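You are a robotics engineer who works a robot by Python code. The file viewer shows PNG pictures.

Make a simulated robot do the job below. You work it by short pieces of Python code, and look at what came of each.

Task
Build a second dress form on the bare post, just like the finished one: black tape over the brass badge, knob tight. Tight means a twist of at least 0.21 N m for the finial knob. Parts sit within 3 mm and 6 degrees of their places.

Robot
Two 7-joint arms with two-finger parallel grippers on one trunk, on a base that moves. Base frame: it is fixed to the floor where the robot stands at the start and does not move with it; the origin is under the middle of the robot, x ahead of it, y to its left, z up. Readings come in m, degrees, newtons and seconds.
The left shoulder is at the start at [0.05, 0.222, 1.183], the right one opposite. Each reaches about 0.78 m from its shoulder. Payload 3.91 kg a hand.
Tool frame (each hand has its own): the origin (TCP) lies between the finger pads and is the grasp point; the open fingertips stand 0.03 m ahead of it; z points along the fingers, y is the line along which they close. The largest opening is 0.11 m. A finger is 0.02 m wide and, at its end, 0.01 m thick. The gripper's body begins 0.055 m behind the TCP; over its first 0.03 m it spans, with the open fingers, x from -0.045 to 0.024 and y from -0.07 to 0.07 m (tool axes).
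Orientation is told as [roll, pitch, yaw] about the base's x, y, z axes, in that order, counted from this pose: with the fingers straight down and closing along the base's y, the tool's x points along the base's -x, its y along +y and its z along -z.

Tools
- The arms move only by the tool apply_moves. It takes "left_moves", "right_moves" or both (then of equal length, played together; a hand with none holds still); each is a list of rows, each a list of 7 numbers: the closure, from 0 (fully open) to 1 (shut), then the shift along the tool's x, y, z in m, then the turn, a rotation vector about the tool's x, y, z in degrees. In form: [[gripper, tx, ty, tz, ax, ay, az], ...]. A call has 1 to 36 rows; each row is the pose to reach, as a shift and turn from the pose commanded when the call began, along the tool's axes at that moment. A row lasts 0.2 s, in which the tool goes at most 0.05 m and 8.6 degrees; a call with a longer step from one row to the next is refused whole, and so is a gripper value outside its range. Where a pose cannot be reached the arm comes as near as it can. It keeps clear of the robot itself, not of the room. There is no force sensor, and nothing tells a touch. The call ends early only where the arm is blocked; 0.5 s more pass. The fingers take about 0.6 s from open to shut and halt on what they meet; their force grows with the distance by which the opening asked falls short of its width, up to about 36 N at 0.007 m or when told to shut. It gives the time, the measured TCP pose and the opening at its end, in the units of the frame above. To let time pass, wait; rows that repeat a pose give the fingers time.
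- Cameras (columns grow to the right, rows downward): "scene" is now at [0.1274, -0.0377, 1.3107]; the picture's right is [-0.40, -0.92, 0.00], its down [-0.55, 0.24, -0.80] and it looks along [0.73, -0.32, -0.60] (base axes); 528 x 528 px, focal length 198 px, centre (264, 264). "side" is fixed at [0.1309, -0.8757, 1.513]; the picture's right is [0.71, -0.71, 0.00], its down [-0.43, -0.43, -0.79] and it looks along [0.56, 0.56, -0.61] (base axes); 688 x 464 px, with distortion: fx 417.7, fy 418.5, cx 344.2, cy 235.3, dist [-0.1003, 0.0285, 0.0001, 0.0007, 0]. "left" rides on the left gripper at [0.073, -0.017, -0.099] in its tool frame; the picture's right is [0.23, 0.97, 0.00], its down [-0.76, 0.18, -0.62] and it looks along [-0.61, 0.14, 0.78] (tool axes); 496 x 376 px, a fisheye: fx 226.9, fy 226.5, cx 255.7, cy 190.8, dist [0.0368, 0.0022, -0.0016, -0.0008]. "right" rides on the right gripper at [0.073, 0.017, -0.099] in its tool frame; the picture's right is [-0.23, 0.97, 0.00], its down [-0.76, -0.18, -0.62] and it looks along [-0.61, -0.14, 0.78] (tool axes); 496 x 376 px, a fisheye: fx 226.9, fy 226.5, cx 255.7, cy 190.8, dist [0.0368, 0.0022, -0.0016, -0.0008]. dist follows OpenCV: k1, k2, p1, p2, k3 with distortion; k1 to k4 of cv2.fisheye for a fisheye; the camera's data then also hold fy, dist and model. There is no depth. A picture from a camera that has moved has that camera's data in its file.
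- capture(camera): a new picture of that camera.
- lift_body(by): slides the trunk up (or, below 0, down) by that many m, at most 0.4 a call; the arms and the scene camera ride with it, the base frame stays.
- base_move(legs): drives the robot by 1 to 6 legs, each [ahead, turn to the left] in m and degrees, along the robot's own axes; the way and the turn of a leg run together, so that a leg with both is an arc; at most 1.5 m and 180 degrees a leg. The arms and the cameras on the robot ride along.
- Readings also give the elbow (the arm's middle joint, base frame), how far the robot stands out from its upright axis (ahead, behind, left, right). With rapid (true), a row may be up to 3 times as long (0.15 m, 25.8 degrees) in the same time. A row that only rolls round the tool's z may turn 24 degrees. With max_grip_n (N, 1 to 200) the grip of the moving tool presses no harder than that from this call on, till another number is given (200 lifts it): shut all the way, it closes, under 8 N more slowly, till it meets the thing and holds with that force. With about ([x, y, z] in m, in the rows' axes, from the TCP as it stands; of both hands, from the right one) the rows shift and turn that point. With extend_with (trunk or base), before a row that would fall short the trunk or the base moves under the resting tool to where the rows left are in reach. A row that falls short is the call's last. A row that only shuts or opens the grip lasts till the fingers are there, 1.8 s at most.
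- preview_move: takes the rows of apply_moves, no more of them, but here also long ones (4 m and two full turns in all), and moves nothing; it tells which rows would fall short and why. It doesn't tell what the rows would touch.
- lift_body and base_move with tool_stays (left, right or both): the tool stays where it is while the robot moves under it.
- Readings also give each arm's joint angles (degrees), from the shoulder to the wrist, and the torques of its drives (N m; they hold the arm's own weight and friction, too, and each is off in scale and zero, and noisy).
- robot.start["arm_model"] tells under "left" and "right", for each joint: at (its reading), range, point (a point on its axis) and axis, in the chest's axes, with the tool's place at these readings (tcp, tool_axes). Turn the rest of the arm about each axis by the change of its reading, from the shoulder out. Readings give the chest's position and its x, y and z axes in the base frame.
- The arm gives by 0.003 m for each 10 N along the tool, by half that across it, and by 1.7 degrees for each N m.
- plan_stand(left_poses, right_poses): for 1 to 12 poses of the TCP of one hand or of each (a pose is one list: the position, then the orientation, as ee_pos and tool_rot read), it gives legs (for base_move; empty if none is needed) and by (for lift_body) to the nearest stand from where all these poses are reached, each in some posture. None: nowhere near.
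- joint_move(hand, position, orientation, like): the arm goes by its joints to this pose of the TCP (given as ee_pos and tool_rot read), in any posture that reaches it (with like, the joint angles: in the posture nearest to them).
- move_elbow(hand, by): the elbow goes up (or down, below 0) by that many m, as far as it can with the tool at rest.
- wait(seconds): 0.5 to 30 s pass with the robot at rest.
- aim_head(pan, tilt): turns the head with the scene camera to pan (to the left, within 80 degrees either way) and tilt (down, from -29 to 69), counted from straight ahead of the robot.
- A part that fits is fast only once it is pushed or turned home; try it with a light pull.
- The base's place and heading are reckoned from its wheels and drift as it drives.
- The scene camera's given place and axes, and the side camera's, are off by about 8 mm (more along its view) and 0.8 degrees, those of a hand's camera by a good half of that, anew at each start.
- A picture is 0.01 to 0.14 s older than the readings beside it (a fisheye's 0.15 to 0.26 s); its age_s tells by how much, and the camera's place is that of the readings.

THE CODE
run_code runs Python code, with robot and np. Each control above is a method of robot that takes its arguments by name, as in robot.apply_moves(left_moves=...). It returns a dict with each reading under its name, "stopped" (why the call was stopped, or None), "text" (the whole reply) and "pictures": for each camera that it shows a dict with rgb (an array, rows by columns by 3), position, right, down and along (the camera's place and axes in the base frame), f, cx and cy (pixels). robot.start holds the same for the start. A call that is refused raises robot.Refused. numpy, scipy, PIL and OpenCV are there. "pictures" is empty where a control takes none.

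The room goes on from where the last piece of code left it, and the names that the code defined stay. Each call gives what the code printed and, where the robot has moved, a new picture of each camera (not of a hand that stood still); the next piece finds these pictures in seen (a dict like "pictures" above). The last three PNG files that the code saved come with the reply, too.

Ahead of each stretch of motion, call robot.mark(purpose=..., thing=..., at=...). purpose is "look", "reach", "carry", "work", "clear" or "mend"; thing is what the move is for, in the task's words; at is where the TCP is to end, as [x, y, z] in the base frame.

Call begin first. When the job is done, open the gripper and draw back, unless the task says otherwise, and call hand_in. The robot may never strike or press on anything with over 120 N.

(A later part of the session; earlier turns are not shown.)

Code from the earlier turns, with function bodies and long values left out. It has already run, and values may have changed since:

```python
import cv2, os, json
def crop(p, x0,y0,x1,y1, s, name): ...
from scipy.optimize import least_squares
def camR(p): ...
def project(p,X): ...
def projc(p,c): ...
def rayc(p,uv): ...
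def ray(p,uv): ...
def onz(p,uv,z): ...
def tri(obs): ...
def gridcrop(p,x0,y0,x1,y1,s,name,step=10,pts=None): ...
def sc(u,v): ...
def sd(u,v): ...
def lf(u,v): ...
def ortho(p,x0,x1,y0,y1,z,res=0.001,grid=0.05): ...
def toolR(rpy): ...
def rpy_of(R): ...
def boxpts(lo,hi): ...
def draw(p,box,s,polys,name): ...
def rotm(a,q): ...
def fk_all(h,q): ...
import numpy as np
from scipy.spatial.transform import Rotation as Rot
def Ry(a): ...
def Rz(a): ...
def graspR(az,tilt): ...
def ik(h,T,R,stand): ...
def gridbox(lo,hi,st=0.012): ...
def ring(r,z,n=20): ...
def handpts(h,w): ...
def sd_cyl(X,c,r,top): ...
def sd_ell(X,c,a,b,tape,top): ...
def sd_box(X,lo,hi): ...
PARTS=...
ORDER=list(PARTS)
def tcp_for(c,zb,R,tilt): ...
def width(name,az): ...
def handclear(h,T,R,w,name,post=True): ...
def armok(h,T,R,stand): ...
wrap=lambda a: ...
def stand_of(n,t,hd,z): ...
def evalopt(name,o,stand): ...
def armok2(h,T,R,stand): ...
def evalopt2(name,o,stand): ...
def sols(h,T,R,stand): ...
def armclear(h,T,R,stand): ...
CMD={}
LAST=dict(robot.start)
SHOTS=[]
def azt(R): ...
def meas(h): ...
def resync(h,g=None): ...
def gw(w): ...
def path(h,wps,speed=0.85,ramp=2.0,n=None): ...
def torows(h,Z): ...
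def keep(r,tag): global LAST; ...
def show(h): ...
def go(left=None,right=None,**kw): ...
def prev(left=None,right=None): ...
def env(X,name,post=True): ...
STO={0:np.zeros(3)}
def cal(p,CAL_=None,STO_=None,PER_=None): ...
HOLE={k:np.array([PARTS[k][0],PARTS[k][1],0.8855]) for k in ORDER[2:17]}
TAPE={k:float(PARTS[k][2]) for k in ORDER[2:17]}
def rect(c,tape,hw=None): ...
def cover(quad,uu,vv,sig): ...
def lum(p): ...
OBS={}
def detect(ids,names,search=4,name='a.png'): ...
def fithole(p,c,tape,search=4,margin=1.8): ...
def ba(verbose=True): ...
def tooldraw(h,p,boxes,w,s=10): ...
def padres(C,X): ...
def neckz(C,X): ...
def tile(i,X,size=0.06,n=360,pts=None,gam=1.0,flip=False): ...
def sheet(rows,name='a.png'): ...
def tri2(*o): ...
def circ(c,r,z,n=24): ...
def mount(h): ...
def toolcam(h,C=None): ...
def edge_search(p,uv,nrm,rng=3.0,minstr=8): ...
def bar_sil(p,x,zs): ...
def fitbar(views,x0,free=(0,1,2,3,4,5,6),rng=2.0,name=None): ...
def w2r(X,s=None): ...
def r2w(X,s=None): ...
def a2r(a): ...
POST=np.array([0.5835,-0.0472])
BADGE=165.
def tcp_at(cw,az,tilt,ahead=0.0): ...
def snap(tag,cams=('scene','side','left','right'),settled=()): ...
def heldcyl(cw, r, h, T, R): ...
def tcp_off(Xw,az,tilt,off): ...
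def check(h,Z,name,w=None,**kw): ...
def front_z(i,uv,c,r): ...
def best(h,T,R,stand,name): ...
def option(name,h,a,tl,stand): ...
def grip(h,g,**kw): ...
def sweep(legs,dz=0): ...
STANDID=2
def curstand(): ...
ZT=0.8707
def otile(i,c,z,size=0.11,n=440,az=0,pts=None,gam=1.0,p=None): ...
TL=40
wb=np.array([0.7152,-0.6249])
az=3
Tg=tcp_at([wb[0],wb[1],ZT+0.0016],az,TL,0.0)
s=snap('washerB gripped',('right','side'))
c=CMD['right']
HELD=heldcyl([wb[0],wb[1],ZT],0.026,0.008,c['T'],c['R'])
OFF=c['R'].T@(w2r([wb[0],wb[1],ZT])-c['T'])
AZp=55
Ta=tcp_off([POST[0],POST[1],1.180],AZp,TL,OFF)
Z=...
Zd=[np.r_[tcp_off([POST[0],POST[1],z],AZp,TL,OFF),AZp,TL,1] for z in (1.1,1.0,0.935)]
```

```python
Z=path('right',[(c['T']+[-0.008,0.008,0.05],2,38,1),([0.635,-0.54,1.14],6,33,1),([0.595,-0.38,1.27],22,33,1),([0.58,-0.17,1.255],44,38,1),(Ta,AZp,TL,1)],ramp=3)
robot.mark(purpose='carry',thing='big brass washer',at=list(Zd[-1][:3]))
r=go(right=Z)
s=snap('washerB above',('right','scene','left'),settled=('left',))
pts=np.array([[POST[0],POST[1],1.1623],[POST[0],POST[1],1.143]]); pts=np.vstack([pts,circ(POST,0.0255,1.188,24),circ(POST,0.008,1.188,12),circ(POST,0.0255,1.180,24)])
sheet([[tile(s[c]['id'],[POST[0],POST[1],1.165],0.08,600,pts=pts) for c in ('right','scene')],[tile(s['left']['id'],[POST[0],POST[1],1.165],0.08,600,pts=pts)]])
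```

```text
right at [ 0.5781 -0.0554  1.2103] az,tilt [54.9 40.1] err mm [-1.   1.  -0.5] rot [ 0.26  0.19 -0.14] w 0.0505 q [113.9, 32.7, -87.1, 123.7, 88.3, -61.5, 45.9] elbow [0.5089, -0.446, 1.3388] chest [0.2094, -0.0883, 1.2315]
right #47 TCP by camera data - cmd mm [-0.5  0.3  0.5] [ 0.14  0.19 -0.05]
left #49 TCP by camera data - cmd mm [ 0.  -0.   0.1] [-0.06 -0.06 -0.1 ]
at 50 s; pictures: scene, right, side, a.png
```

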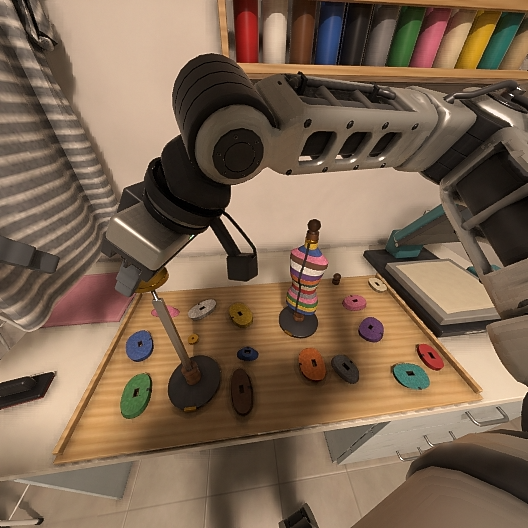

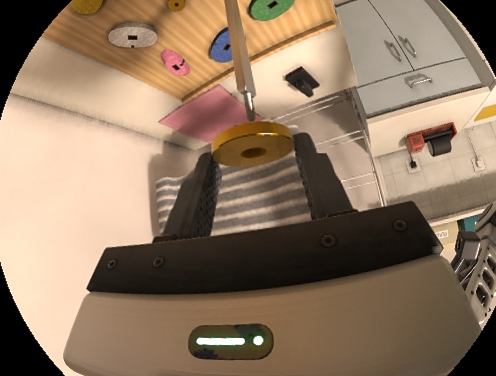

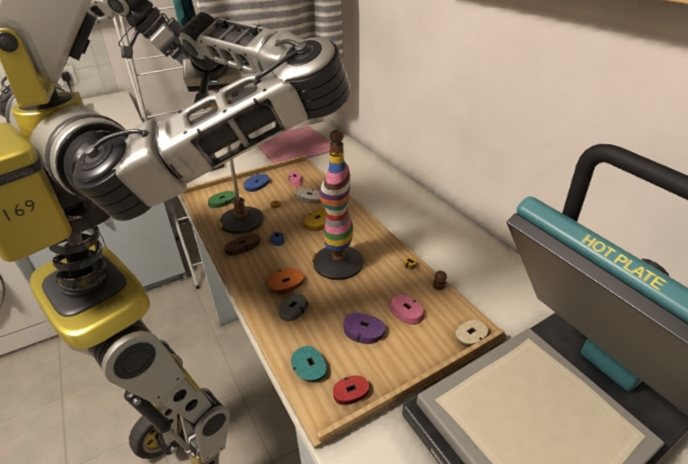

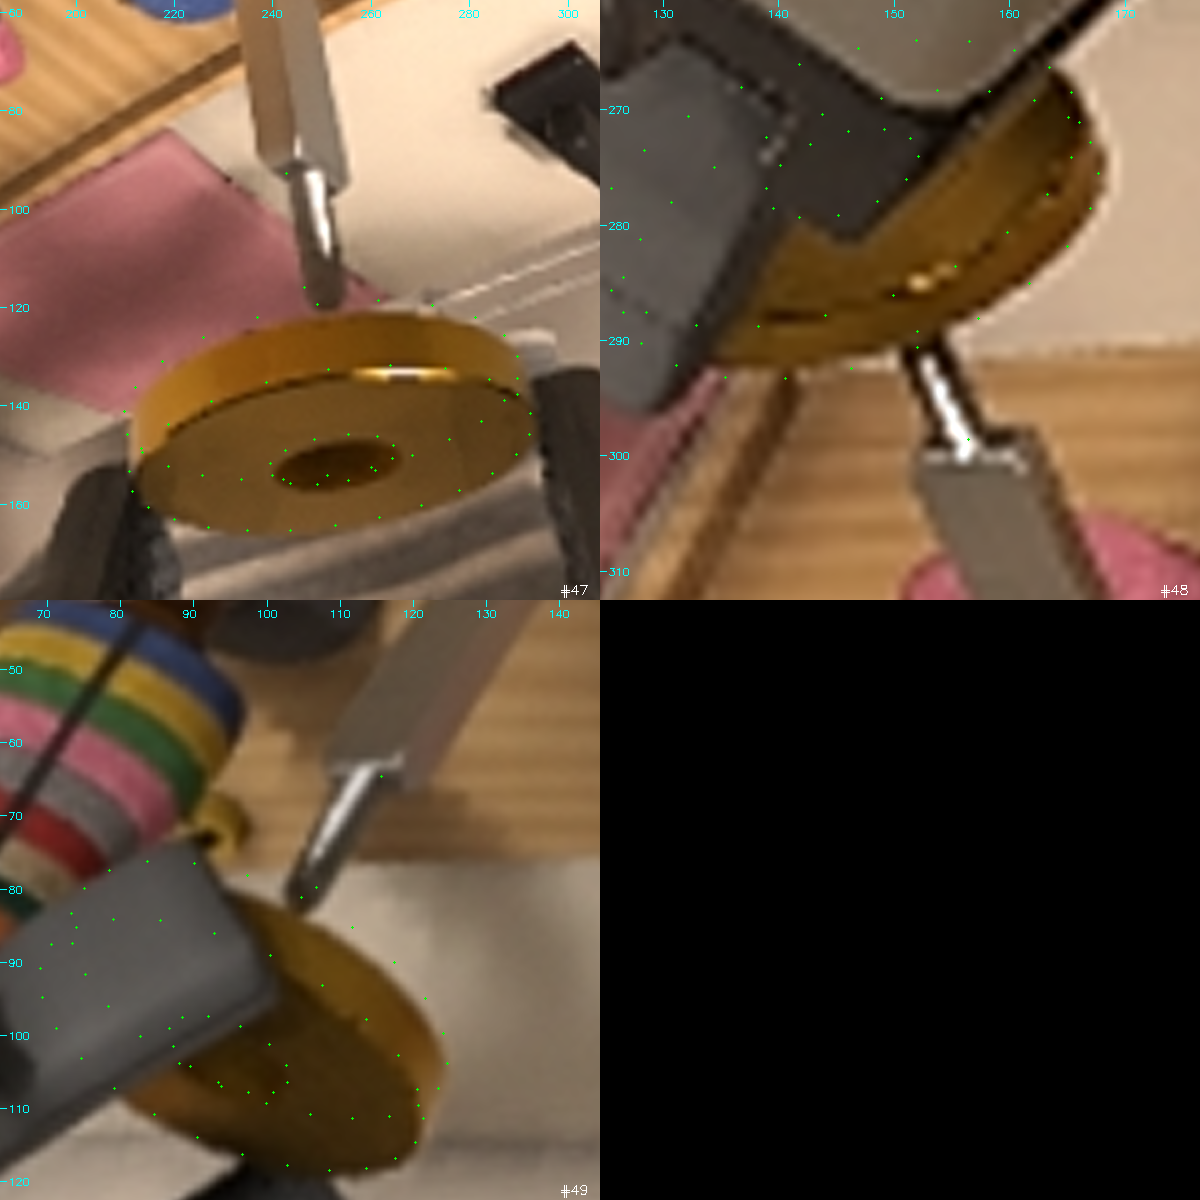

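```python
BARD=(0.0069,0.0129)
def latdir(p,c):
    v=np.array([c[0],c[1]])-p['position'][:2]; v/=np.linalg.norm(v); return np.array([-v[1],v[0],0])
def hand_boxes(h,T,R,w):
    return [(T,R,np.array(lo),np.array(hi)) for lo,hi in (([-.0105,w/2-.0005,-.06],[.0105,w/2+.0145,.0305]),([-.0105,-w/2-.0145,-.06],[.0105,-w/2+.0005,.0305]),([-.025,-.062,-.11],[.025,.062,-.054]),([-.046,-.03,-.11],[-.024,.03,-.066]))]
def occluded(p,X,boxes,pad=0.0012):
    o=np.zeros(len(X),bool)
    for T,R,lo,hi in boxes:
        a=(p['position']-T)@R; d=(X-p['position'])@R
        with np.errstate(all='ignore'): t1=(lo-pad-a)/d; t2=(hi+pad-a)/d
        tn=np.minimum(t1,t2).max(1); tf=np.maximum(t1,t2).min(1); o|=(tn<tf)&(tf>0)&(tn<1.0)
    return o
def cur_boxes():
    B=Rz(STO[STANDID][2])[0]; return sum([hand_boxes(h,r2w(CMD[h]['T']),B@CMD[h]['R'],LAST[h+'_gripper_width']) for h in CMD],[])
def post_lat(p,z0=1.09,z1=1.137,boxes=(),rng0=5):
    n3=latdir(p,POST); s_=0.; zs=np.linspace(z0,z1,16)
    def sil(s_): return bar_sil(p,np.array([*(POST+s_*n3[:2]),*BARD,BADGE,0,0]),zs)
    ok=~occluded(p,sil(0),boxes,0.003)
    if ok[:16].sum()<3 or ok[16:].sum()<3: return None
    for rng in (rng0,2.0,2.0):
        X=sil(s_); uv=project(p,X); J=(project(p,X+1e-3*n3)-uv)/1e-3; t=project(p,X+[0,0,1e-3])-uv; t/=np.linalg.norm(t,axis=1)[:,None]; n=np.stack([-t[:,1],t[:,0]],1)
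        g=(J*n).sum(1); wpx=np.linalg.norm(uv[0]-uv[16]); off,stn=edge_search(p,uv,n,min(rng,max(1.5,wpx*0.3))); e=np.where(ok,off/g,np.nan)
        a,b=np.nanmedian(e[:16]),np.nanmedian(e[16:]); s_+=(a+b)/2
    return s_,n3,(b-a)
def fitpost(ids,z0=1.09,z1=1.137):
    A=[];b=[]
    for i in ids:
        r=post_lat(cal(SHOTS[i]),z0,z1)
        if r is None or not np.isfinite(r[0]): continue
        print(i,SHOTS[i]['cam'],'lat %.1f mm dir %d dwidth %.1f'%(r[0]*1000,np.degrees(np.arctan2(r[1][1],r[1][0])),r[2]*1000)); A.append(r[1][:2]); b.append(r[0])
    return np.linalg.lstsq(np.array(A),np.array(b),rcond=None)[0]
detect([43,45,47,48,49],ORDER[2:17],4,'b.png'); ba(False)
d=fitpost([4,6,8,10,11,24,35,37,38,39,41,47,48,49]); print(d)
```

```text
4 scene lat 0.0 mm dir 88 dwidth 0.3
6 left lat -0.5 mm dir 41 dwidth 0.6
8 scene lat -0.0 mm dir 88 dwidth 0.4
10 left lat 0.5 mm dir 26 dwidth 0.3
11 right lat 0.9 mm dir 126 dwidth 0.8
24 right lat 0.1 mm dir 123 dwidth 0.8
35 scene lat 0.2 mm dir 88 dwidth 0.5
37 left lat -1.0 mm dir 35 dwidth 0.7
38 right lat 1.6 mm dir 150 dwidth 0.3
39 scene lat 0.1 mm dir 106 dwidth 0.8
41 left lat 1.0 mm dir 27 dwidth 0.5
47 right lat 1.3 mm dir 137 dwidth 0.6
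48 scene lat 0.2 mm dir 106 dwidth 1.0
49 left lat -0.5 mm dir 27 dwidth 0.6
[-0.0006  0.0003]
at 50 s; pictures: b.png
```

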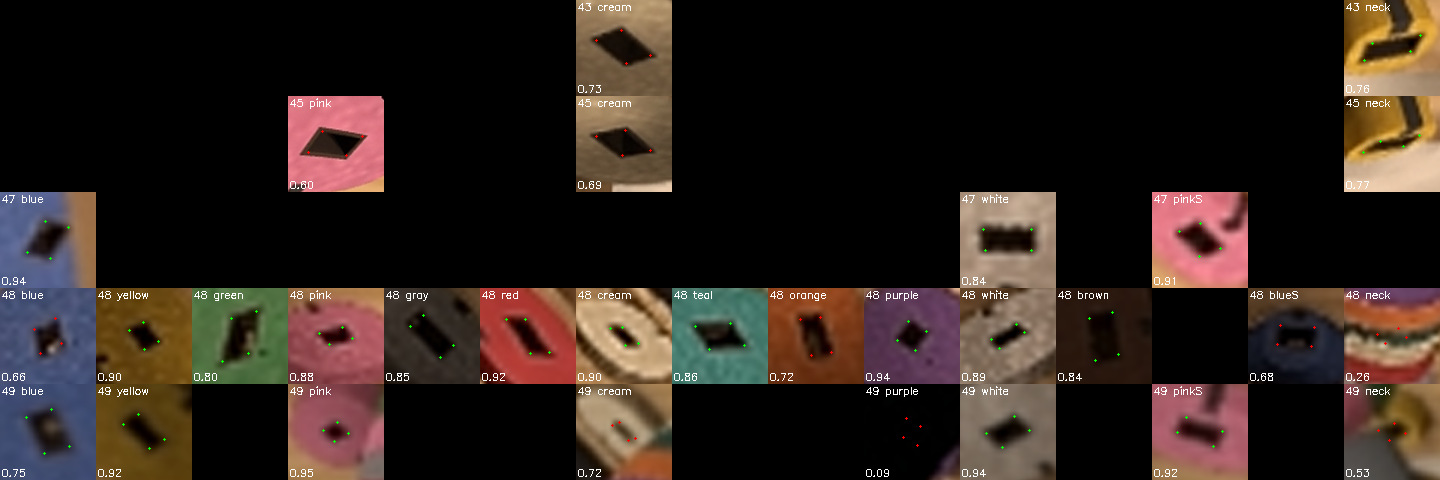

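```python
POST=POST+d; HW=[0.0095,0.0155]
PHI=np.linspace(0,2*np.pi,72,endpoint=False)+0.02
def outline(s,phi=PHI):
    x0,b,a,ef,eb,k=s; c,sn=np.cos(phi),np.sin(phi); e=np.where(c>0,ef,eb)
    return np.stack([x0+b*np.sign(c)*np.abs(c)**e,a*np.sign(sn)*np.abs(sn)**e*(1+k*c)],1)
SHAPE={'washerB':dict(top=np.array([0,.0253,.0253,1,1,0]),bot=np.array([0,.0255,.0255,1,1,0]),h=0.008,hole=('o',0.008))}
def model_edges(sh):
    """points, tangents (part frame, origin under the hole), kind: 0 top, 1 bottom, 2 hole"""
    Xs=[];Ts=[];K=[]
    for kind,(s,z) in enumerate(((sh['top'],sh['h']),(sh['bot'],0))):
        o=outline(s); t=outline(s,PHI+0.01)-outline(s,PHI-0.01); t/=np.linalg.norm(t,axis=1)[:,None]
        Xs.append(np.c_[o,np.full(len(o),z)]); Ts.append(np.c_[t,np.zeros(len(o))]); K+= [kind]*len(o)
    if sh['hole'][0]=='o':
        a=np.linspace(0,2*np.pi,24,endpoint=False); o=sh['hole'][1]*np.stack([np.cos(a),np.sin(a)],1); t=np.stack([-np.sin(a),np.cos(a)],1)
    else:
        a,b=HW[0]/2,HW[1]/2; u=np.linspace(-0.6,0.6,7); v=np.linspace(-0.45,0.45,5)
        o=np.vstack([np.c_[0*u+a,u*b],np.c_[0*u-a,u*b],np.c_[v*a,0*v+b],np.c_[v*a,0*v-b]]); t=np.array([[0,1.]]*14+[[1.,0]]*10)
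    Xs.append(np.c_[o,np.full(len(o),sh['h'])]); Ts.append(np.c_[t,np.zeros(len(o))]); K+=[2]*len(o)
    return np.vstack(Xs),np.vstack(Ts),np.array(K)
def poseR(x): return Rot.from_rotvec(np.radians([x[4],x[5],0])).as_matrix()@Rz(np.radians(x[3]))[0]
def visible(p,sh,x,boxes):
    X,T,K=model_edges(sh); n=len(PHI); cp=poseR(x).T@(p['position']-x[:3])
    N=np.cross(T[n:2*n],X[:n]-X[n:2*n]); N/=np.linalg.norm(N,axis=1)[:,None]; v=cp-X[n:2*n]; v/=np.linalg.norm(v,axis=1)[:,None]
    ok=np.ones(len(X),bool); ok[n:2*n]=(N*v).sum(1)>0.15
    if cp[2]<sh['h']+0.005: ok[:n]&=ok[n:2*n]; ok[2*n:]=False
    return ok&~occluded(p,X@poseR(x).T+x[:3],boxes)
def edge_obs(p,sh,x,boxes,rng):
    X,T,K=model_edges(sh); R=poseR(x); Xw=X@R.T+x[:3]; uv=project(p,Xw); t=project(p,Xw+1e-4*T@R.T)-uv; t/=np.linalg.norm(t,axis=1)[:,None]+1e-12; nr=np.stack([-t[:,1],t[:,0]],1)
    ok=visible(p,sh,x,boxes); n=len(PHI)
    sep=np.abs(((uv[:n]-uv[n:2*n])*nr[:n]).sum(1)); both=ok[n:2*n]; ok[:n]&=~(both&(sep<rng+1.5)); ok[n:2*n]&=~(sep<rng+1.5)
    hs=np.ptp(uv[2*n:]@np.linalg.svd(uv[2*n:]-uv[2*n:].mean(0))[2][1])
    off,stn=edge_search(p,uv,nr,rng,7)
    if hs<4.5: ok[2*n:]=False
    elif rng>hs*0.4: off[2*n:],stn[2*n:]=edge_search(p,uv[2*n:],nr[2*n:],max(1.5,hs*0.4),7)
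    ok&=np.isfinite(off); return ok,uv+nr*np.nan_to_num(off)[:,None],nr,K
def fitpose(views,sh,x0,sig,boxes,rngs=(3,2,1.5,1.5),name='a.png',size=0.11,vsig=0.0004):
    """x = x,y,z (under the hole), yaw, lean about x, lean about y. Every view may shift a little."""
    x=np.array(x0,float); X=model_edges(sh)[0]; nv=len(views); y=np.r_[x,np.zeros(3*nv)]; sig=np.array(sig,float)
    def cam(j,y): q=dict(views[j]); q['position']=q['position']+y[6+3*j:9+3*j]; return q
    for rng in rngs:
        data=[edge_obs(cam(j,y),sh,y[:6],boxes,rng*(1 if views[j]['cam'] in CMD else 0.7) if rng>2 else rng) for j in range(nv)]
        def res(y,det=False):
            Xw=X@poseR(y).T+y[:3]; r=[((project(cam(j,y),Xw[ok])-e[ok])*nr[ok]).sum(1)*np.where(K[ok]==2,1.5,1) for j,(ok,e,nr,K) in enumerate(data)]
            if det: return r
            r=np.concatenate(r)/0.35; r=np.sign(r)*np.sqrt(np.log1p(r*r))*0.5
            pr=[]
            for j in range(nv):
                dv=y[6+3*j:9+3*j]; n3=latdir(views[j],y); pr+=[dv@n3/(0.00015 if views[j].get('reg') else 0.0007),np.cross(n3,[0,0,1])@dv/0.0007,dv[2]/0.0006]
            return np.r_[r,(y[:6]-x0)/sig,pr]
        s=least_squares(res,y,x_scale=np.r_[1e-3,1e-3,1e-3,1,1,1,[1e-3]*(3*nv)],max_nfev=30); y=s.x
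    sd_=np.sqrt(np.diag(np.linalg.pinv(s.jac.T@s.jac)))[:6]
    print('fit-x0: mm',((y[:3]-x0[:3])*1000).round(1),'deg',(y[3:6]-x0[3:]).round(1),'sd',(sd_[:3]*1000).round(1),sd_[3:].round(1),[(v['id'],len(r),round(float(np.median(np.abs(r))),2)) for v,r in zip(views,res(y,True)) if len(r)])
    if name:
        ts=[]
        for j in range(nv):
            q=cam(j,y); Xw=X@poseR(y).T+y[:3]; ts.append(tilep(q,y[:3]-[0,0,0.008],size,min(700,1440//nv),np.vstack([Xw[visible(q,sh,y[:6],boxes)],[[*POST,1.1623],[*POST,1.143],[*POST,1.12]]])))
        sheet([ts],name)
    return y[:6]
def tilep(p,X,size,n,pts=None,gam=0.8):
    uv=project(p,X)[0]; half=np.abs(project(p,X+latdir(p,X)*size/2)[0]-uv).max(); s=n/(2*half); x0,y0=uv-half
    t=cv2.warpAffine((255*(p['rgb']/255.)**gam).astype(np.uint8),np.array([[s,0,-x0*s],[0,s,-y0*s]]),(n,n),flags=cv2.INTER_CUBIC)
    if pts is not None:
        for u,v in project(p,pts):
            if np.isfinite(u): cv2.circle(t,(int(round((u-x0)*s)),int(round((v-y0)*s))),1,(0,255,0),-1)
    if p['cam'] in CMD: t=np.ascontiguousarray(t[::-1,::-1])
    cv2.putText(t,'#%d %s'%(p['id'],p['cam']),(4,n-6),0,0.45,(255,255,255),1); return t
def register(p,boxes,z0=1.09,z1=1.137):
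    q=cal(p); r=post_lat(q,z0,z1,boxes)
    if r is not None and np.isfinite(r[0]) and abs(r[2])<0.002:
        q['position']=q['position']-r[0]*r[1]; q['reg']=True; print('  #%d %s post off by %.1f mm (dir %d), width %+.1f'%(p['id'],p['cam'],r[0]*1000,np.degrees(np.arctan2(r[1][1],r[1][0])),r[2]*1000))
    else: print('  #%d %s not registered'%(p['id'],p['cam']),r)
    return q
bx=cur_boxes(); views=[register(s[c],bx) for c in ('right','scene','left')]
x=fitpose(views,SHAPE['washerB'],np.r_[POST,1.180,0,0,0],[.003,.003,.002,0.01,3,3],bx,size=0.08); print(x,POST)
```

```text
#47 right post off by 0.7 mm (dir 138), width +0.6
  #48 scene post off by -0.2 mm (dir 106), width +0.9
  #49 left post off by -0.2 mm (dir 27), width +0.5
fit-x0: mm [ 2.2 -0.5  0.3] deg [-0.   0.4  0.3] sd [0.2 0.2 0.4] [0.  0.3 0.3] [(47, 101, 0.24), (48, 39, 0.11), (49, 50, 0.22)]
[ 0.5851 -0.0474  1.1803 -0.      0.4296  0.3236] [ 0.5829 -0.0469]
at 50 s; pictures: a.png
```

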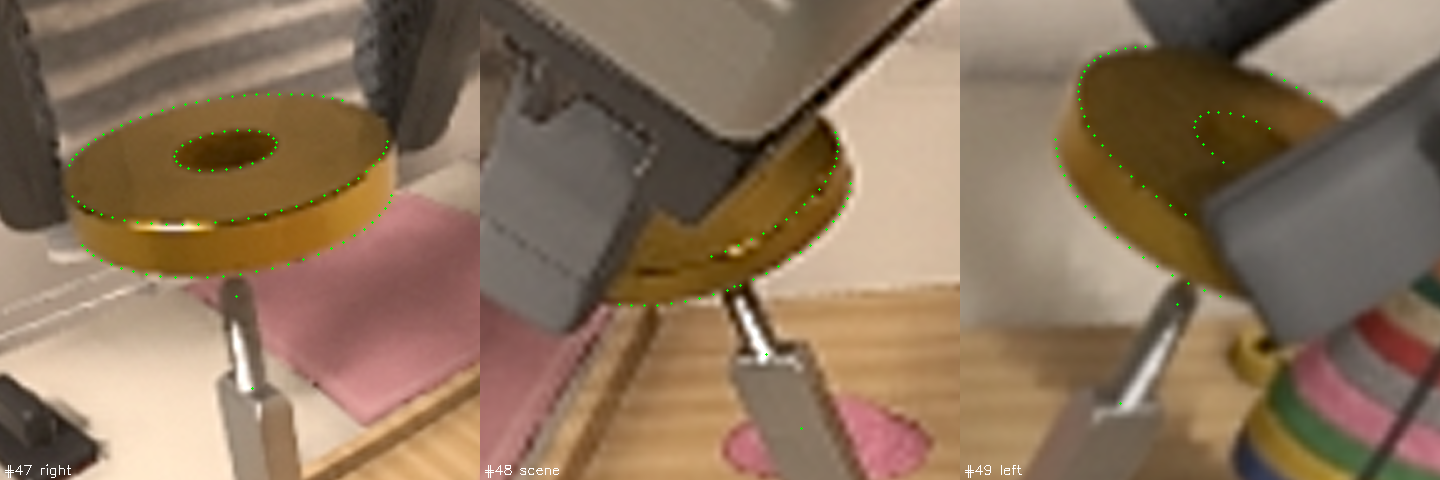

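```python
def thread(h,x,zstop=1.122,dyaw=0.,gain=1.0):
    """x: fitted pose of the held part. Lower it over the stud and the shoulder, lined up."""
    c=CMD[h]; off=c['R'].T@(w2r(x[:3])-c['T']); az=c['az']+dyaw; xy=x[:2]+gain*(POST-x[:2])
    T1=tcp_off([*xy,1.160],az,c['tilt'],off); T2=tcp_off([*xy,zstop],az,c['tilt'],off)
    go(**{h:path(h,[(T1,az,c['tilt'],1),(T2,az,c['tilt'],1)],speed=0.22,ramp=1.5)}); return off,xy
def other(h): return 'left' if h=='right' else 'right'
def look(h,name,x0,tag,cams=None,sig=(.002,.002,.002,3,4,4),z0=1.06,z1=1.10,size=0.11):
    s=snap(name+' '+tag,cams or (h,'scene',other(h)),settled=(other(h),)); bx=cur_boxes(); views=[register(p,bx,z0,z1) for p in s.values()]
    return fitpose(views,SHAPE[name],np.array(x0,float),sig,bx,size=size)
off,xy=thread('right',x,gain=0.9)
x=look('right','washerB',np.r_[POST,1.122,0,0,0],'in',sig=(.002,.002,.002,.01,4,4),size=0.08)
```

```text
right at [ 0.5755 -0.0566  1.1533] az,tilt [54.9 40.1] err mm [-1.6 -0.7  0.8] rot [ 0.26  0.19 -0.14] w 0.0505 q [108.6, 32.9, -93.4, 128.2, 76.4, -57.3, 51.7] elbow [0.5168, -0.4422, 1.3146] chest [0.2088, -0.0879, 1.2329]
right #50 TCP by camera data - cmd mm [-0.  -0.7 -0.8] [ 0.13  0.27 -0.06]
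left #52 TCP by camera data - cmd mm [0.  0.1 0.2] [-0.07 -0.08 -0.1 ]
  #50 right post off by 1.0 mm (dir 137), width +0.5
  #51 scene post off by -0.1 mm (dir 106), width +0.9
  #52 left post off by -0.4 mm (dir 27), width +0.5
fit-x0: mm [ 0.1 -0.6 -0.7] deg [ 0.   0.3 -0.1] sd [0.2 0.3 0.5] [0.  0.3 0.4] [(50, 95, 0.41), (52, 43, 0.21)]
at 52 s; pictures: scene, right, side, a.png
```

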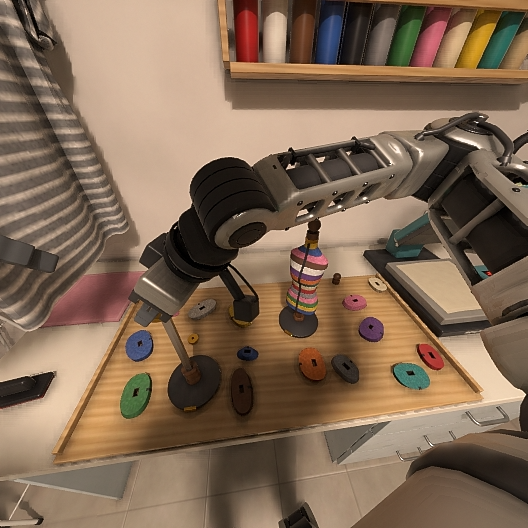

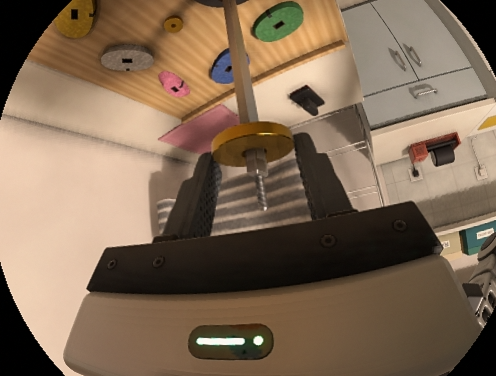

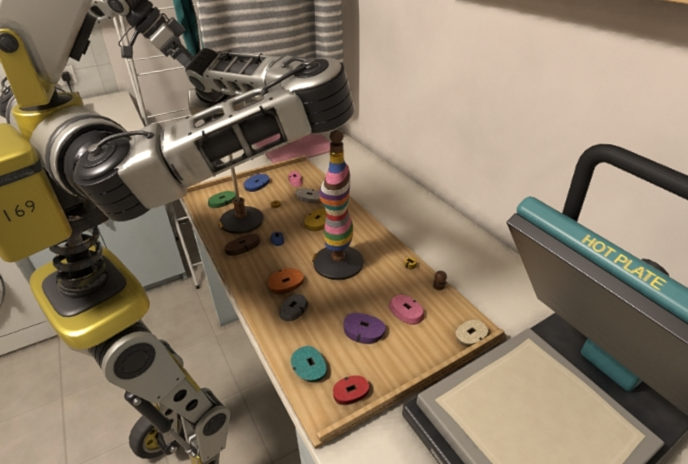

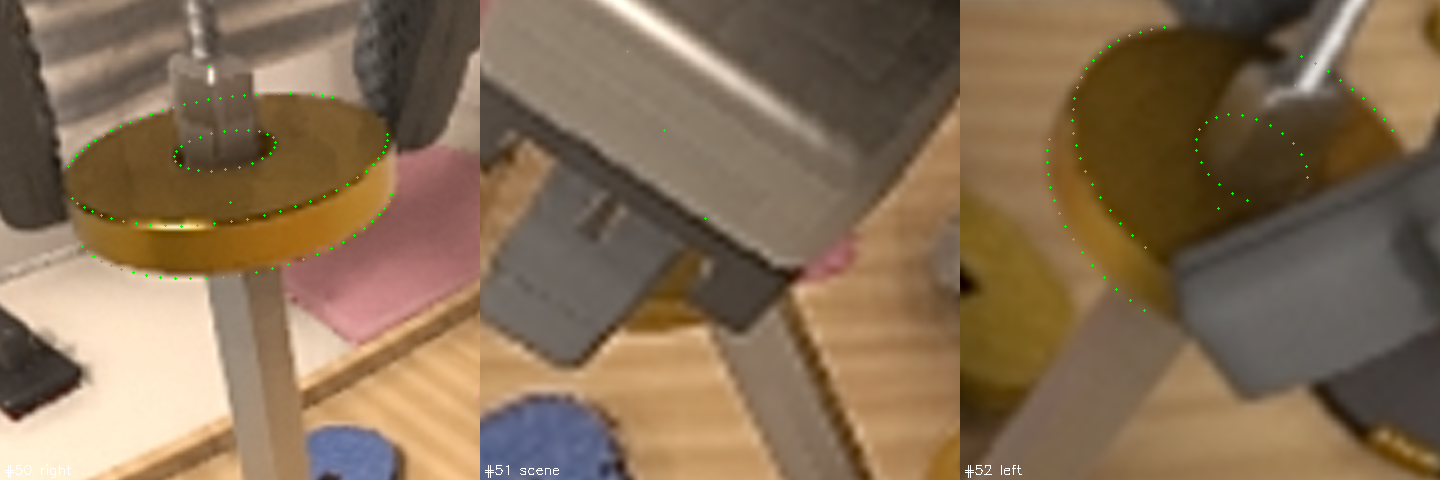

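```python
def lower(h,off,xy,z,speed=0.5):
    c=CMD[h]; T=tcp_off([*xy,z],c['az'],c['tilt'],off); return go(**{h:path(h,[(T,c['az'],c['tilt'],1)],speed=speed,ramp=3)})
r=lower('right',off,xy+[0,0.0003],0.9352)
s=snap('washerB seat',('right','scene'))
pts=np.vstack([circ(POST,0.0255,0.942,24),circ(POST,0.0255,0.934,24),circ(POST,0.0155,0.8895,16),circ(POST,0.055,0.880,24)])
sheet([[tilep(cal(s[c]),np.array([*POST,0.92]),0.13,700,pts) for c in s]])
```

```text
right at [ 0.5764 -0.0543  0.9674] az,tilt [54.8 40.1] err mm [-0.7  1.3  1.7] rot [ 0.21  0.13 -0.21] w 0.0507 q [82.4, 30.1, -108.9, 124.3, 35.5, -50.4, 62.2] elbow [0.5352, -0.4291, 1.1912] chest [0.2084, -0.0881, 1.2322]
right #53 TCP by camera data - cmd mm [-0.5  1.2  0.8] [ 0.29  0.23 -0.06]
at 55 s; pictures: scene, right, side, a.png
```

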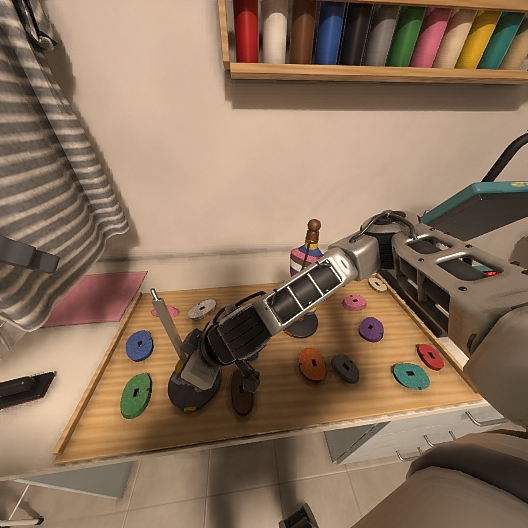

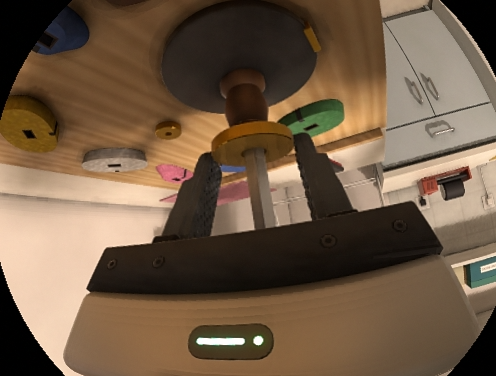

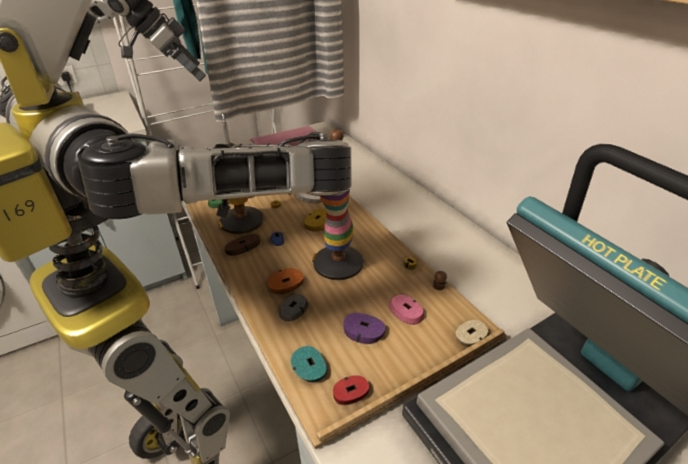

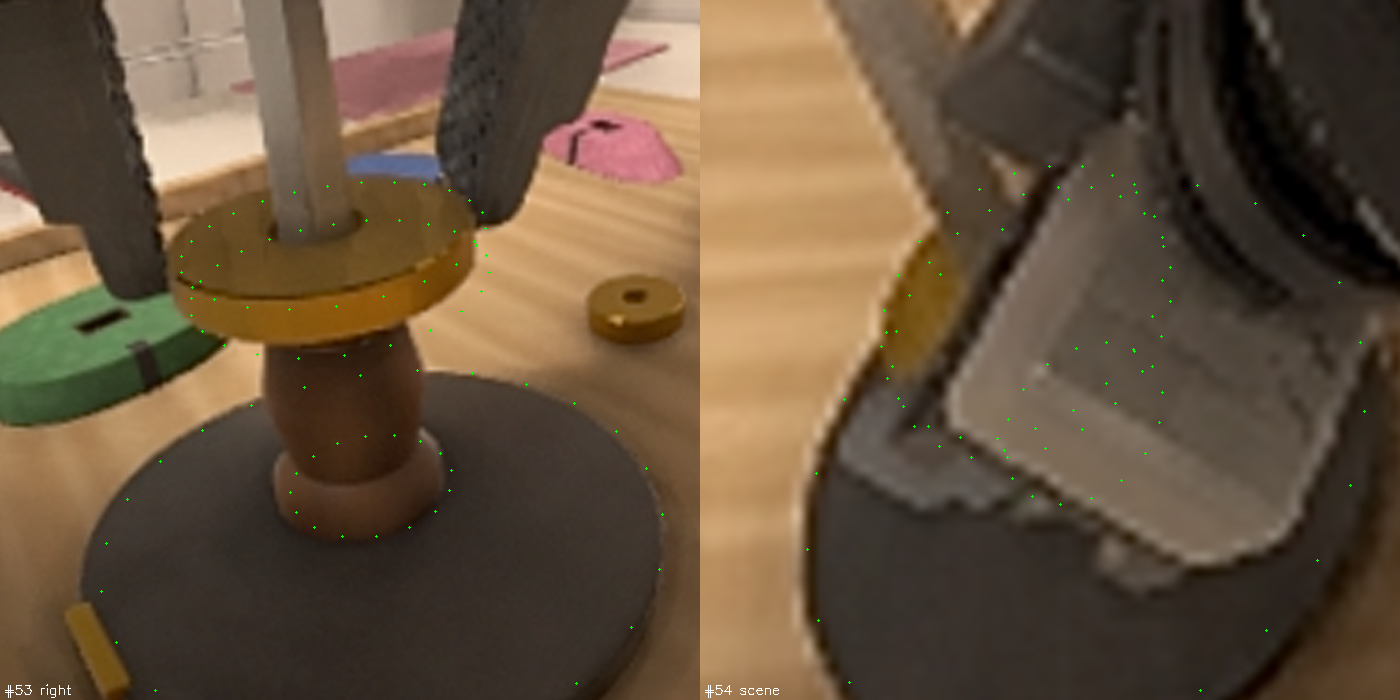

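```python
def bestviews(k,n=3):
    sc_=[]
    for (i,kk) in OBS:
        if kk!=k: continue
        p=cal(SHOTS[i]); c=HOLE[k]; J=(project(p,c+1e-3*np.eye(3)[:2])-project(p,c)); sv=np.linalg.svd(J)[1]
        uv=project(p,circ(c,0.05,c[2])); 
        if uv.min()<2 or uv[:,0].max()>p['rgb'].shape[1]-2 or uv[:,1].max()>p['rgb'].shape[0]-2: continue
        sc_.append((sv[1]*(0.8 if p['cam']=='scene' else 1),i))
    return [i for _,i in sorted(sc_)[::-1][:n]]
names=ORDER[2:17]; BV={k:bestviews(k,6) for k in names}; print(BV)
for f,ks in (('a.png',names[:5]),('b.png',names[5:10]),('c.png',names[10:])):
    sheet([[otile(BV[k][j],HOLE[k],HOLE[k][2],0.11,290,az=TAPE[k],gam=0.8,pts=[HOLE[k]+r_*np.array([np.cos(np.radians(TAPE[k])),np.sin(np.radians(TAPE[k])),0]) for r_ in (0,0.015,0.04)]) for k in ks] for j in range(3)],f)
```

```text
{'blue': [47, 28, 10, 37, 2, 7], 'yellow': [11, 38, 41, 49, 7, 10], 'green': [2, 7, 6, 39, 48, 38], 'pink': [38, 9, 5, 3, 11, 1], 'gray': [7, 1, 9, 5, 3, 2], 'red': [9, 5, 3, 1, 39, 48], 'cream': [9, 5, 3, 38, 11, 7], 'teal': [9, 5, 3, 1, 39, 48], 'orange': [7, 2, 9, 5, 3, 37], 'purple': [9, 5, 3, 11, 1, 7], 'white': [47, 28, 11, 41, 49, 42], 'brown': [39, 48, 6, 9, 5, 3], 'pinkS': [41, 49, 47, 24, 28, 11], 'blueS': [7, 1, 37, 10, 9, 3], 'neck': [43, 38, 9, 5, 3, 45]}
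at 55 s; pictures: a.png, b.png, c.png
```

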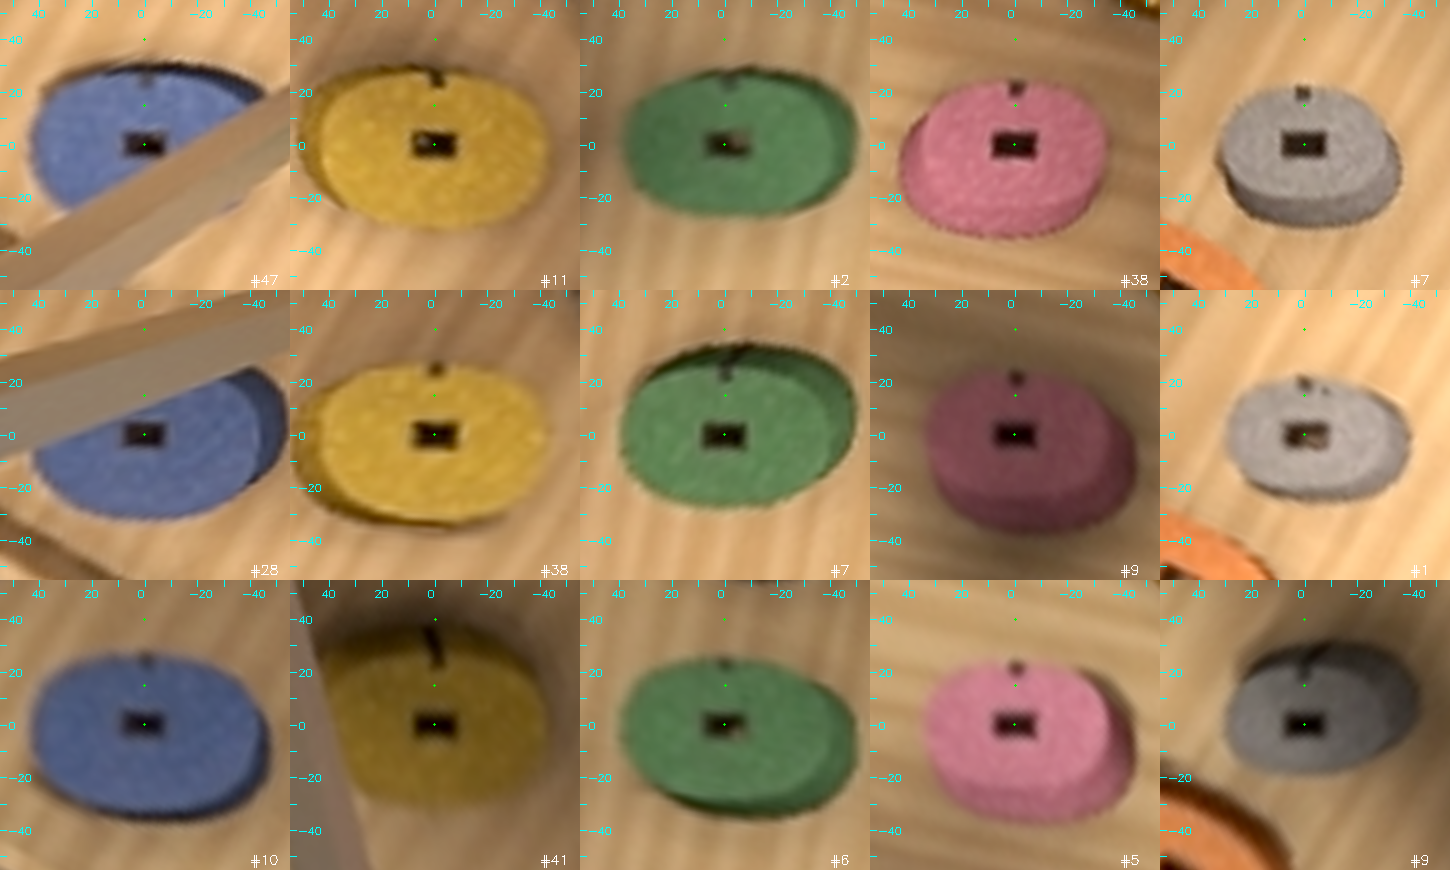

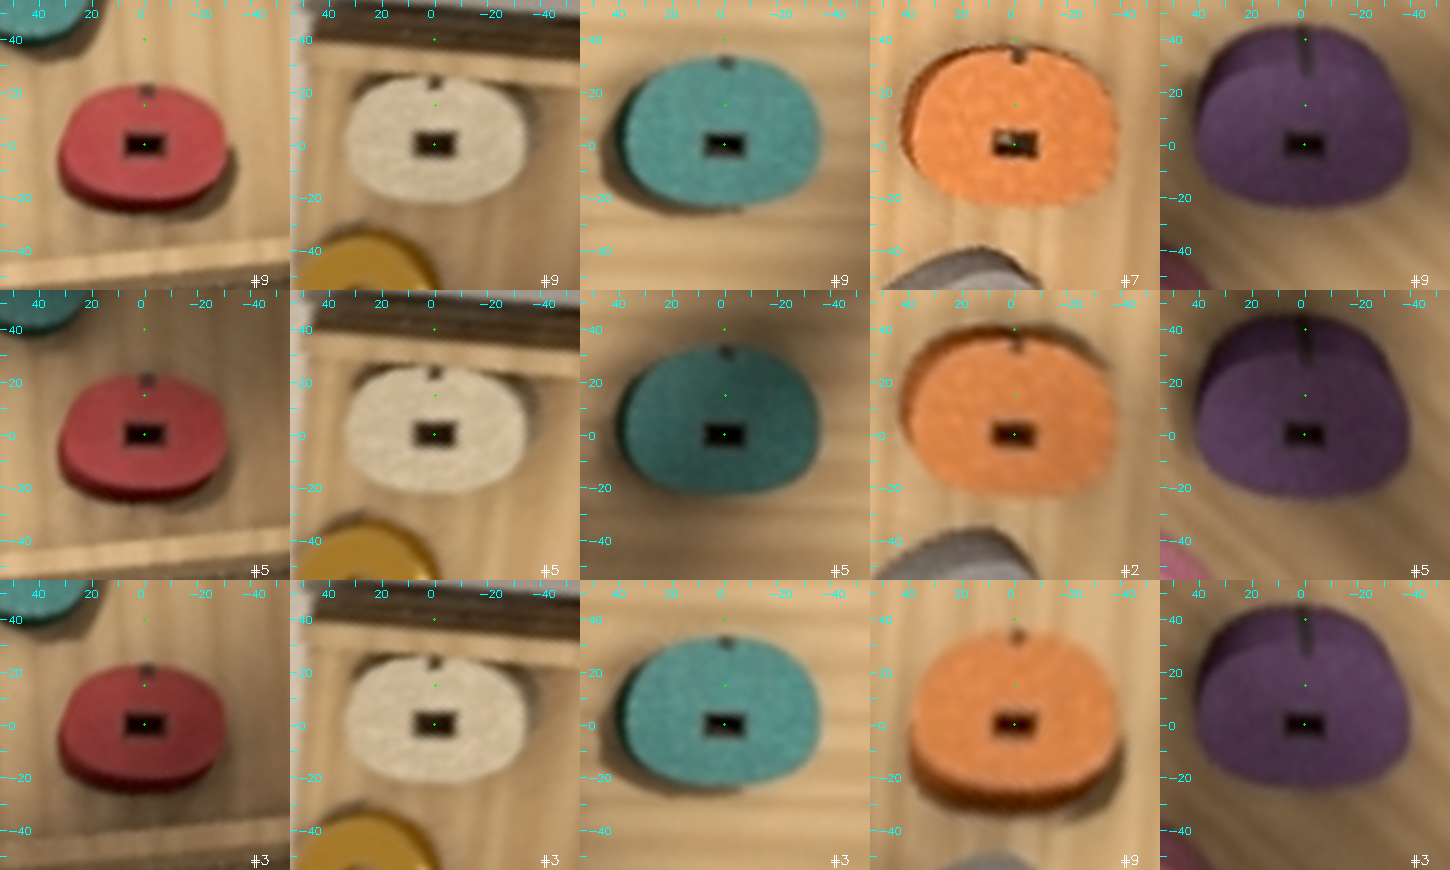

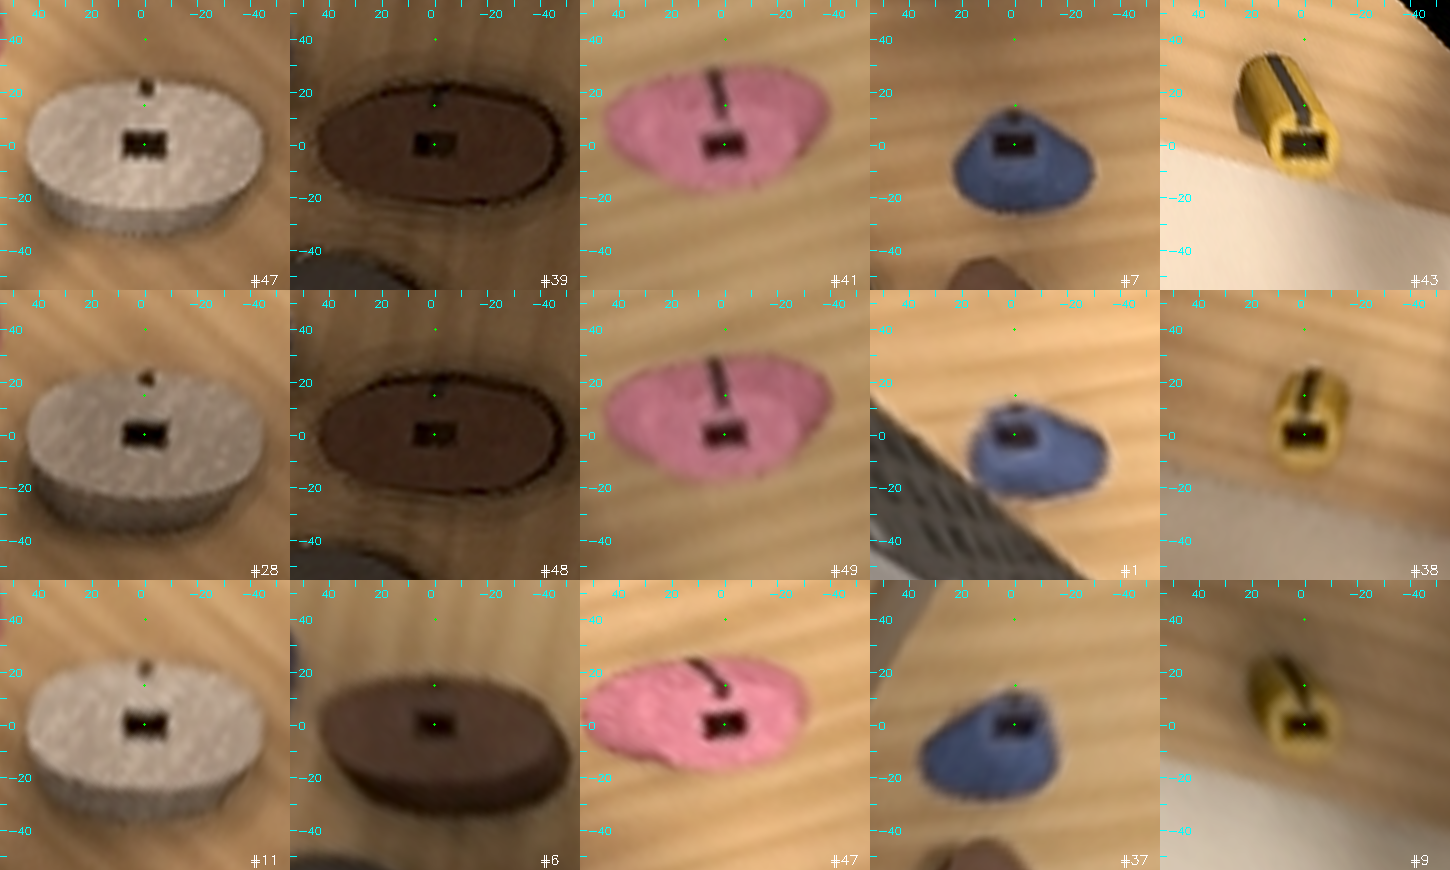

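```python
TOPS=[(39,25,28),(42.5,26.5,31.5),(43,27,31.5),(40,25.5,27.5),(34.5,23.5,23),(30,22,19.5),(30.5,22.5,20),(34,26,21.5),(37,33,23),(39,36.5,24),(41,31,24),(44.5,24,23),(43,18.5,21),(27,14,17),(13,12,12),(11.5,11,11.5)]
OUT=np.array([[(f-b)/2000,(f+b)/2000,a/1000,0.85,0.85,0] for a,f,b in TOPS]); OUT0=OUT.copy()
for k,dv in zip(names,(-1.5,-2,-2,-2,1,-3,-1,-1.5,-2.5,-1,-2,-3,4,-2,0)): TAPE[k]+=dv
def setshapes(OUT): 
    for j,k in enumerate(names): SHAPE[k]=dict(top=OUT[j+1],bot=OUT[j],h=0.0135,hole=('r',))
setshapes(OUT)
VW={k:[i for i in bestviews(k,9) if not(k=='blue' and i in(47,28))] for k in names}
VW['blue']+=[41,49]; VW['yellow']+=[53,31]; VW['white']+=[53]; VW['pinkS']+=[53]; VW['cream']+=[43,45]; VW['pink']+=[45,43]; VW['brown']+=[31]; VW['blueS']+=[31,53]
XP={k:np.r_[HOLE[k][:2],HOLE[k][2]-0.0135,TAPE[k],0,0] for k in names}
for it in range(3):
    for j,k in enumerate(names):
        vs=[cal(SHOTS[i]) for i in VW[k]]; data=[edge_obs(p,SHAPE[k],XP[k],[],2.0 if it==0 else 1.5) for p in vs]
        def res(y):
            sh=dict(SHAPE[k],top=y[:6],bot=y[6:12]); x=XP[k].copy(); x[3]=y[12]; Xw=model_edges(sh)[0]@poseR(x).T+x[:3]; r=[]
            for m,(p,(ok,e,nr,K)) in enumerate(zip(vs,data)): r.append(((project(p,Xw[ok])+y[13+2*m:15+2*m]-e[ok])*nr[ok]).sum(1))
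            r=np.concatenate(r)/0.35; r=np.sign(r)*np.sqrt(np.log1p(r*r))*0.5
            sg=np.array([.002,.002,.002,.15,.15,.05])
            return np.r_[r,(y[:6]-OUT0[j+1])/sg,(y[6:12]-OUT[j])/(sg*(0.1 if j else 1)),(y[12]-TAPE[k])/1.5,y[13:]/np.repeat([0.2 if (p['id'],k) in OBS else 1.5 for p in vs],2)]
        y=least_squares(res,np.r_[OUT[j+1],OUT[j],XP[k][3],np.zeros(2*len(vs))],x_scale=np.r_[[1e-3,1e-3,1e-3,.1,.1,.1]*2,1,[1]*(2*len(vs))],max_nfev=15).x
        OUT[j+1]=y[:6]; XP[k][3]=y[12]
        if j==0: OUT[0]=y[6:12]
        setshapes(OUT)
for j,k in enumerate(['-']+names): print(k,(OUT[j,:3]*1000).round(1),OUT[j,3:].round(2),(round(XP[k][3],1),TAPE[k]) if j else '')
def showfit(k,i,n=290):
    p=cal(SHOTS[i]); X=model_edges(SHAPE[k])[0]@poseR(XP[k]).T+XP[k][:3]; return tilep(p,HOLE[k],0.11,n,X[visible(p,SHAPE[k],XP[k],[])])
sheet([[showfit(k,VW[k][0]) for k in names[5*r:5*r+5]] for r in range(3)])
```

```text
- [-1.2 27.1 41.8] [0.83 0.8  0.  ] 
blue [-3.1 30.1 43.9] [0.86 0.87 0.04] (np.float64(-77.1), -76.5)
yellow [-2.7 29.5 42.9] [0.83 0.87 0.02] (np.float64(102.3), 103.0)
green [-0.8 26.9 39.9] [0.83 0.86 0.  ] (np.float64(-96.4), -97.0)
pink [ 0.2 23.4 34.9] [ 0.86  0.83 -0.01] (np.float64(-6.1), -6.0)
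gray [ 1.  21.2 31. ] [ 0.88  0.85 -0.03] (np.float64(-76.6), -76.0)
red [ 1.5 21.6 30.8] [ 0.89  0.84 -0.02] (np.float64(67.6), 67.0)
cream [ 1.8 23.8 33.7] [ 0.83  0.86 -0.04] (np.float64(-101.4), -101.0)
teal [ 5.5 28.3 36.4] [ 0.87  0.81 -0.07] (np.float64(162.7), 162.5)
orange [ 6.2 30.1 38.8] [ 0.93  0.8  -0.06] (np.float64(73.5), 73.5)
purple [ 3.4 28.3 40.8] [ 0.89  0.85 -0.05] (np.float64(-157.0), -156.0)
white [-0.5 23.7 44.2] [ 0.81  0.86 -0.01] (np.float64(21.0), 21.0)
brown [-0.8 19.9 44.6] [0.83 0.84 0.03] (np.float64(-98.3), -100.0)
pinkS [-0.8 16.1 27.8] [0.83 0.94 0.  ] (np.float64(152.6), 151.0)
blueS [4.1 8.6 9.6] [0.68 0.83 0.05] (np.float64(-24.8), -27.0)
neck [-0.4  4.8  8.4] [ 0.82  0.81 -0.  ] (np.float64(180.3), 180.0)
at 55 s; pictures: a.png
```

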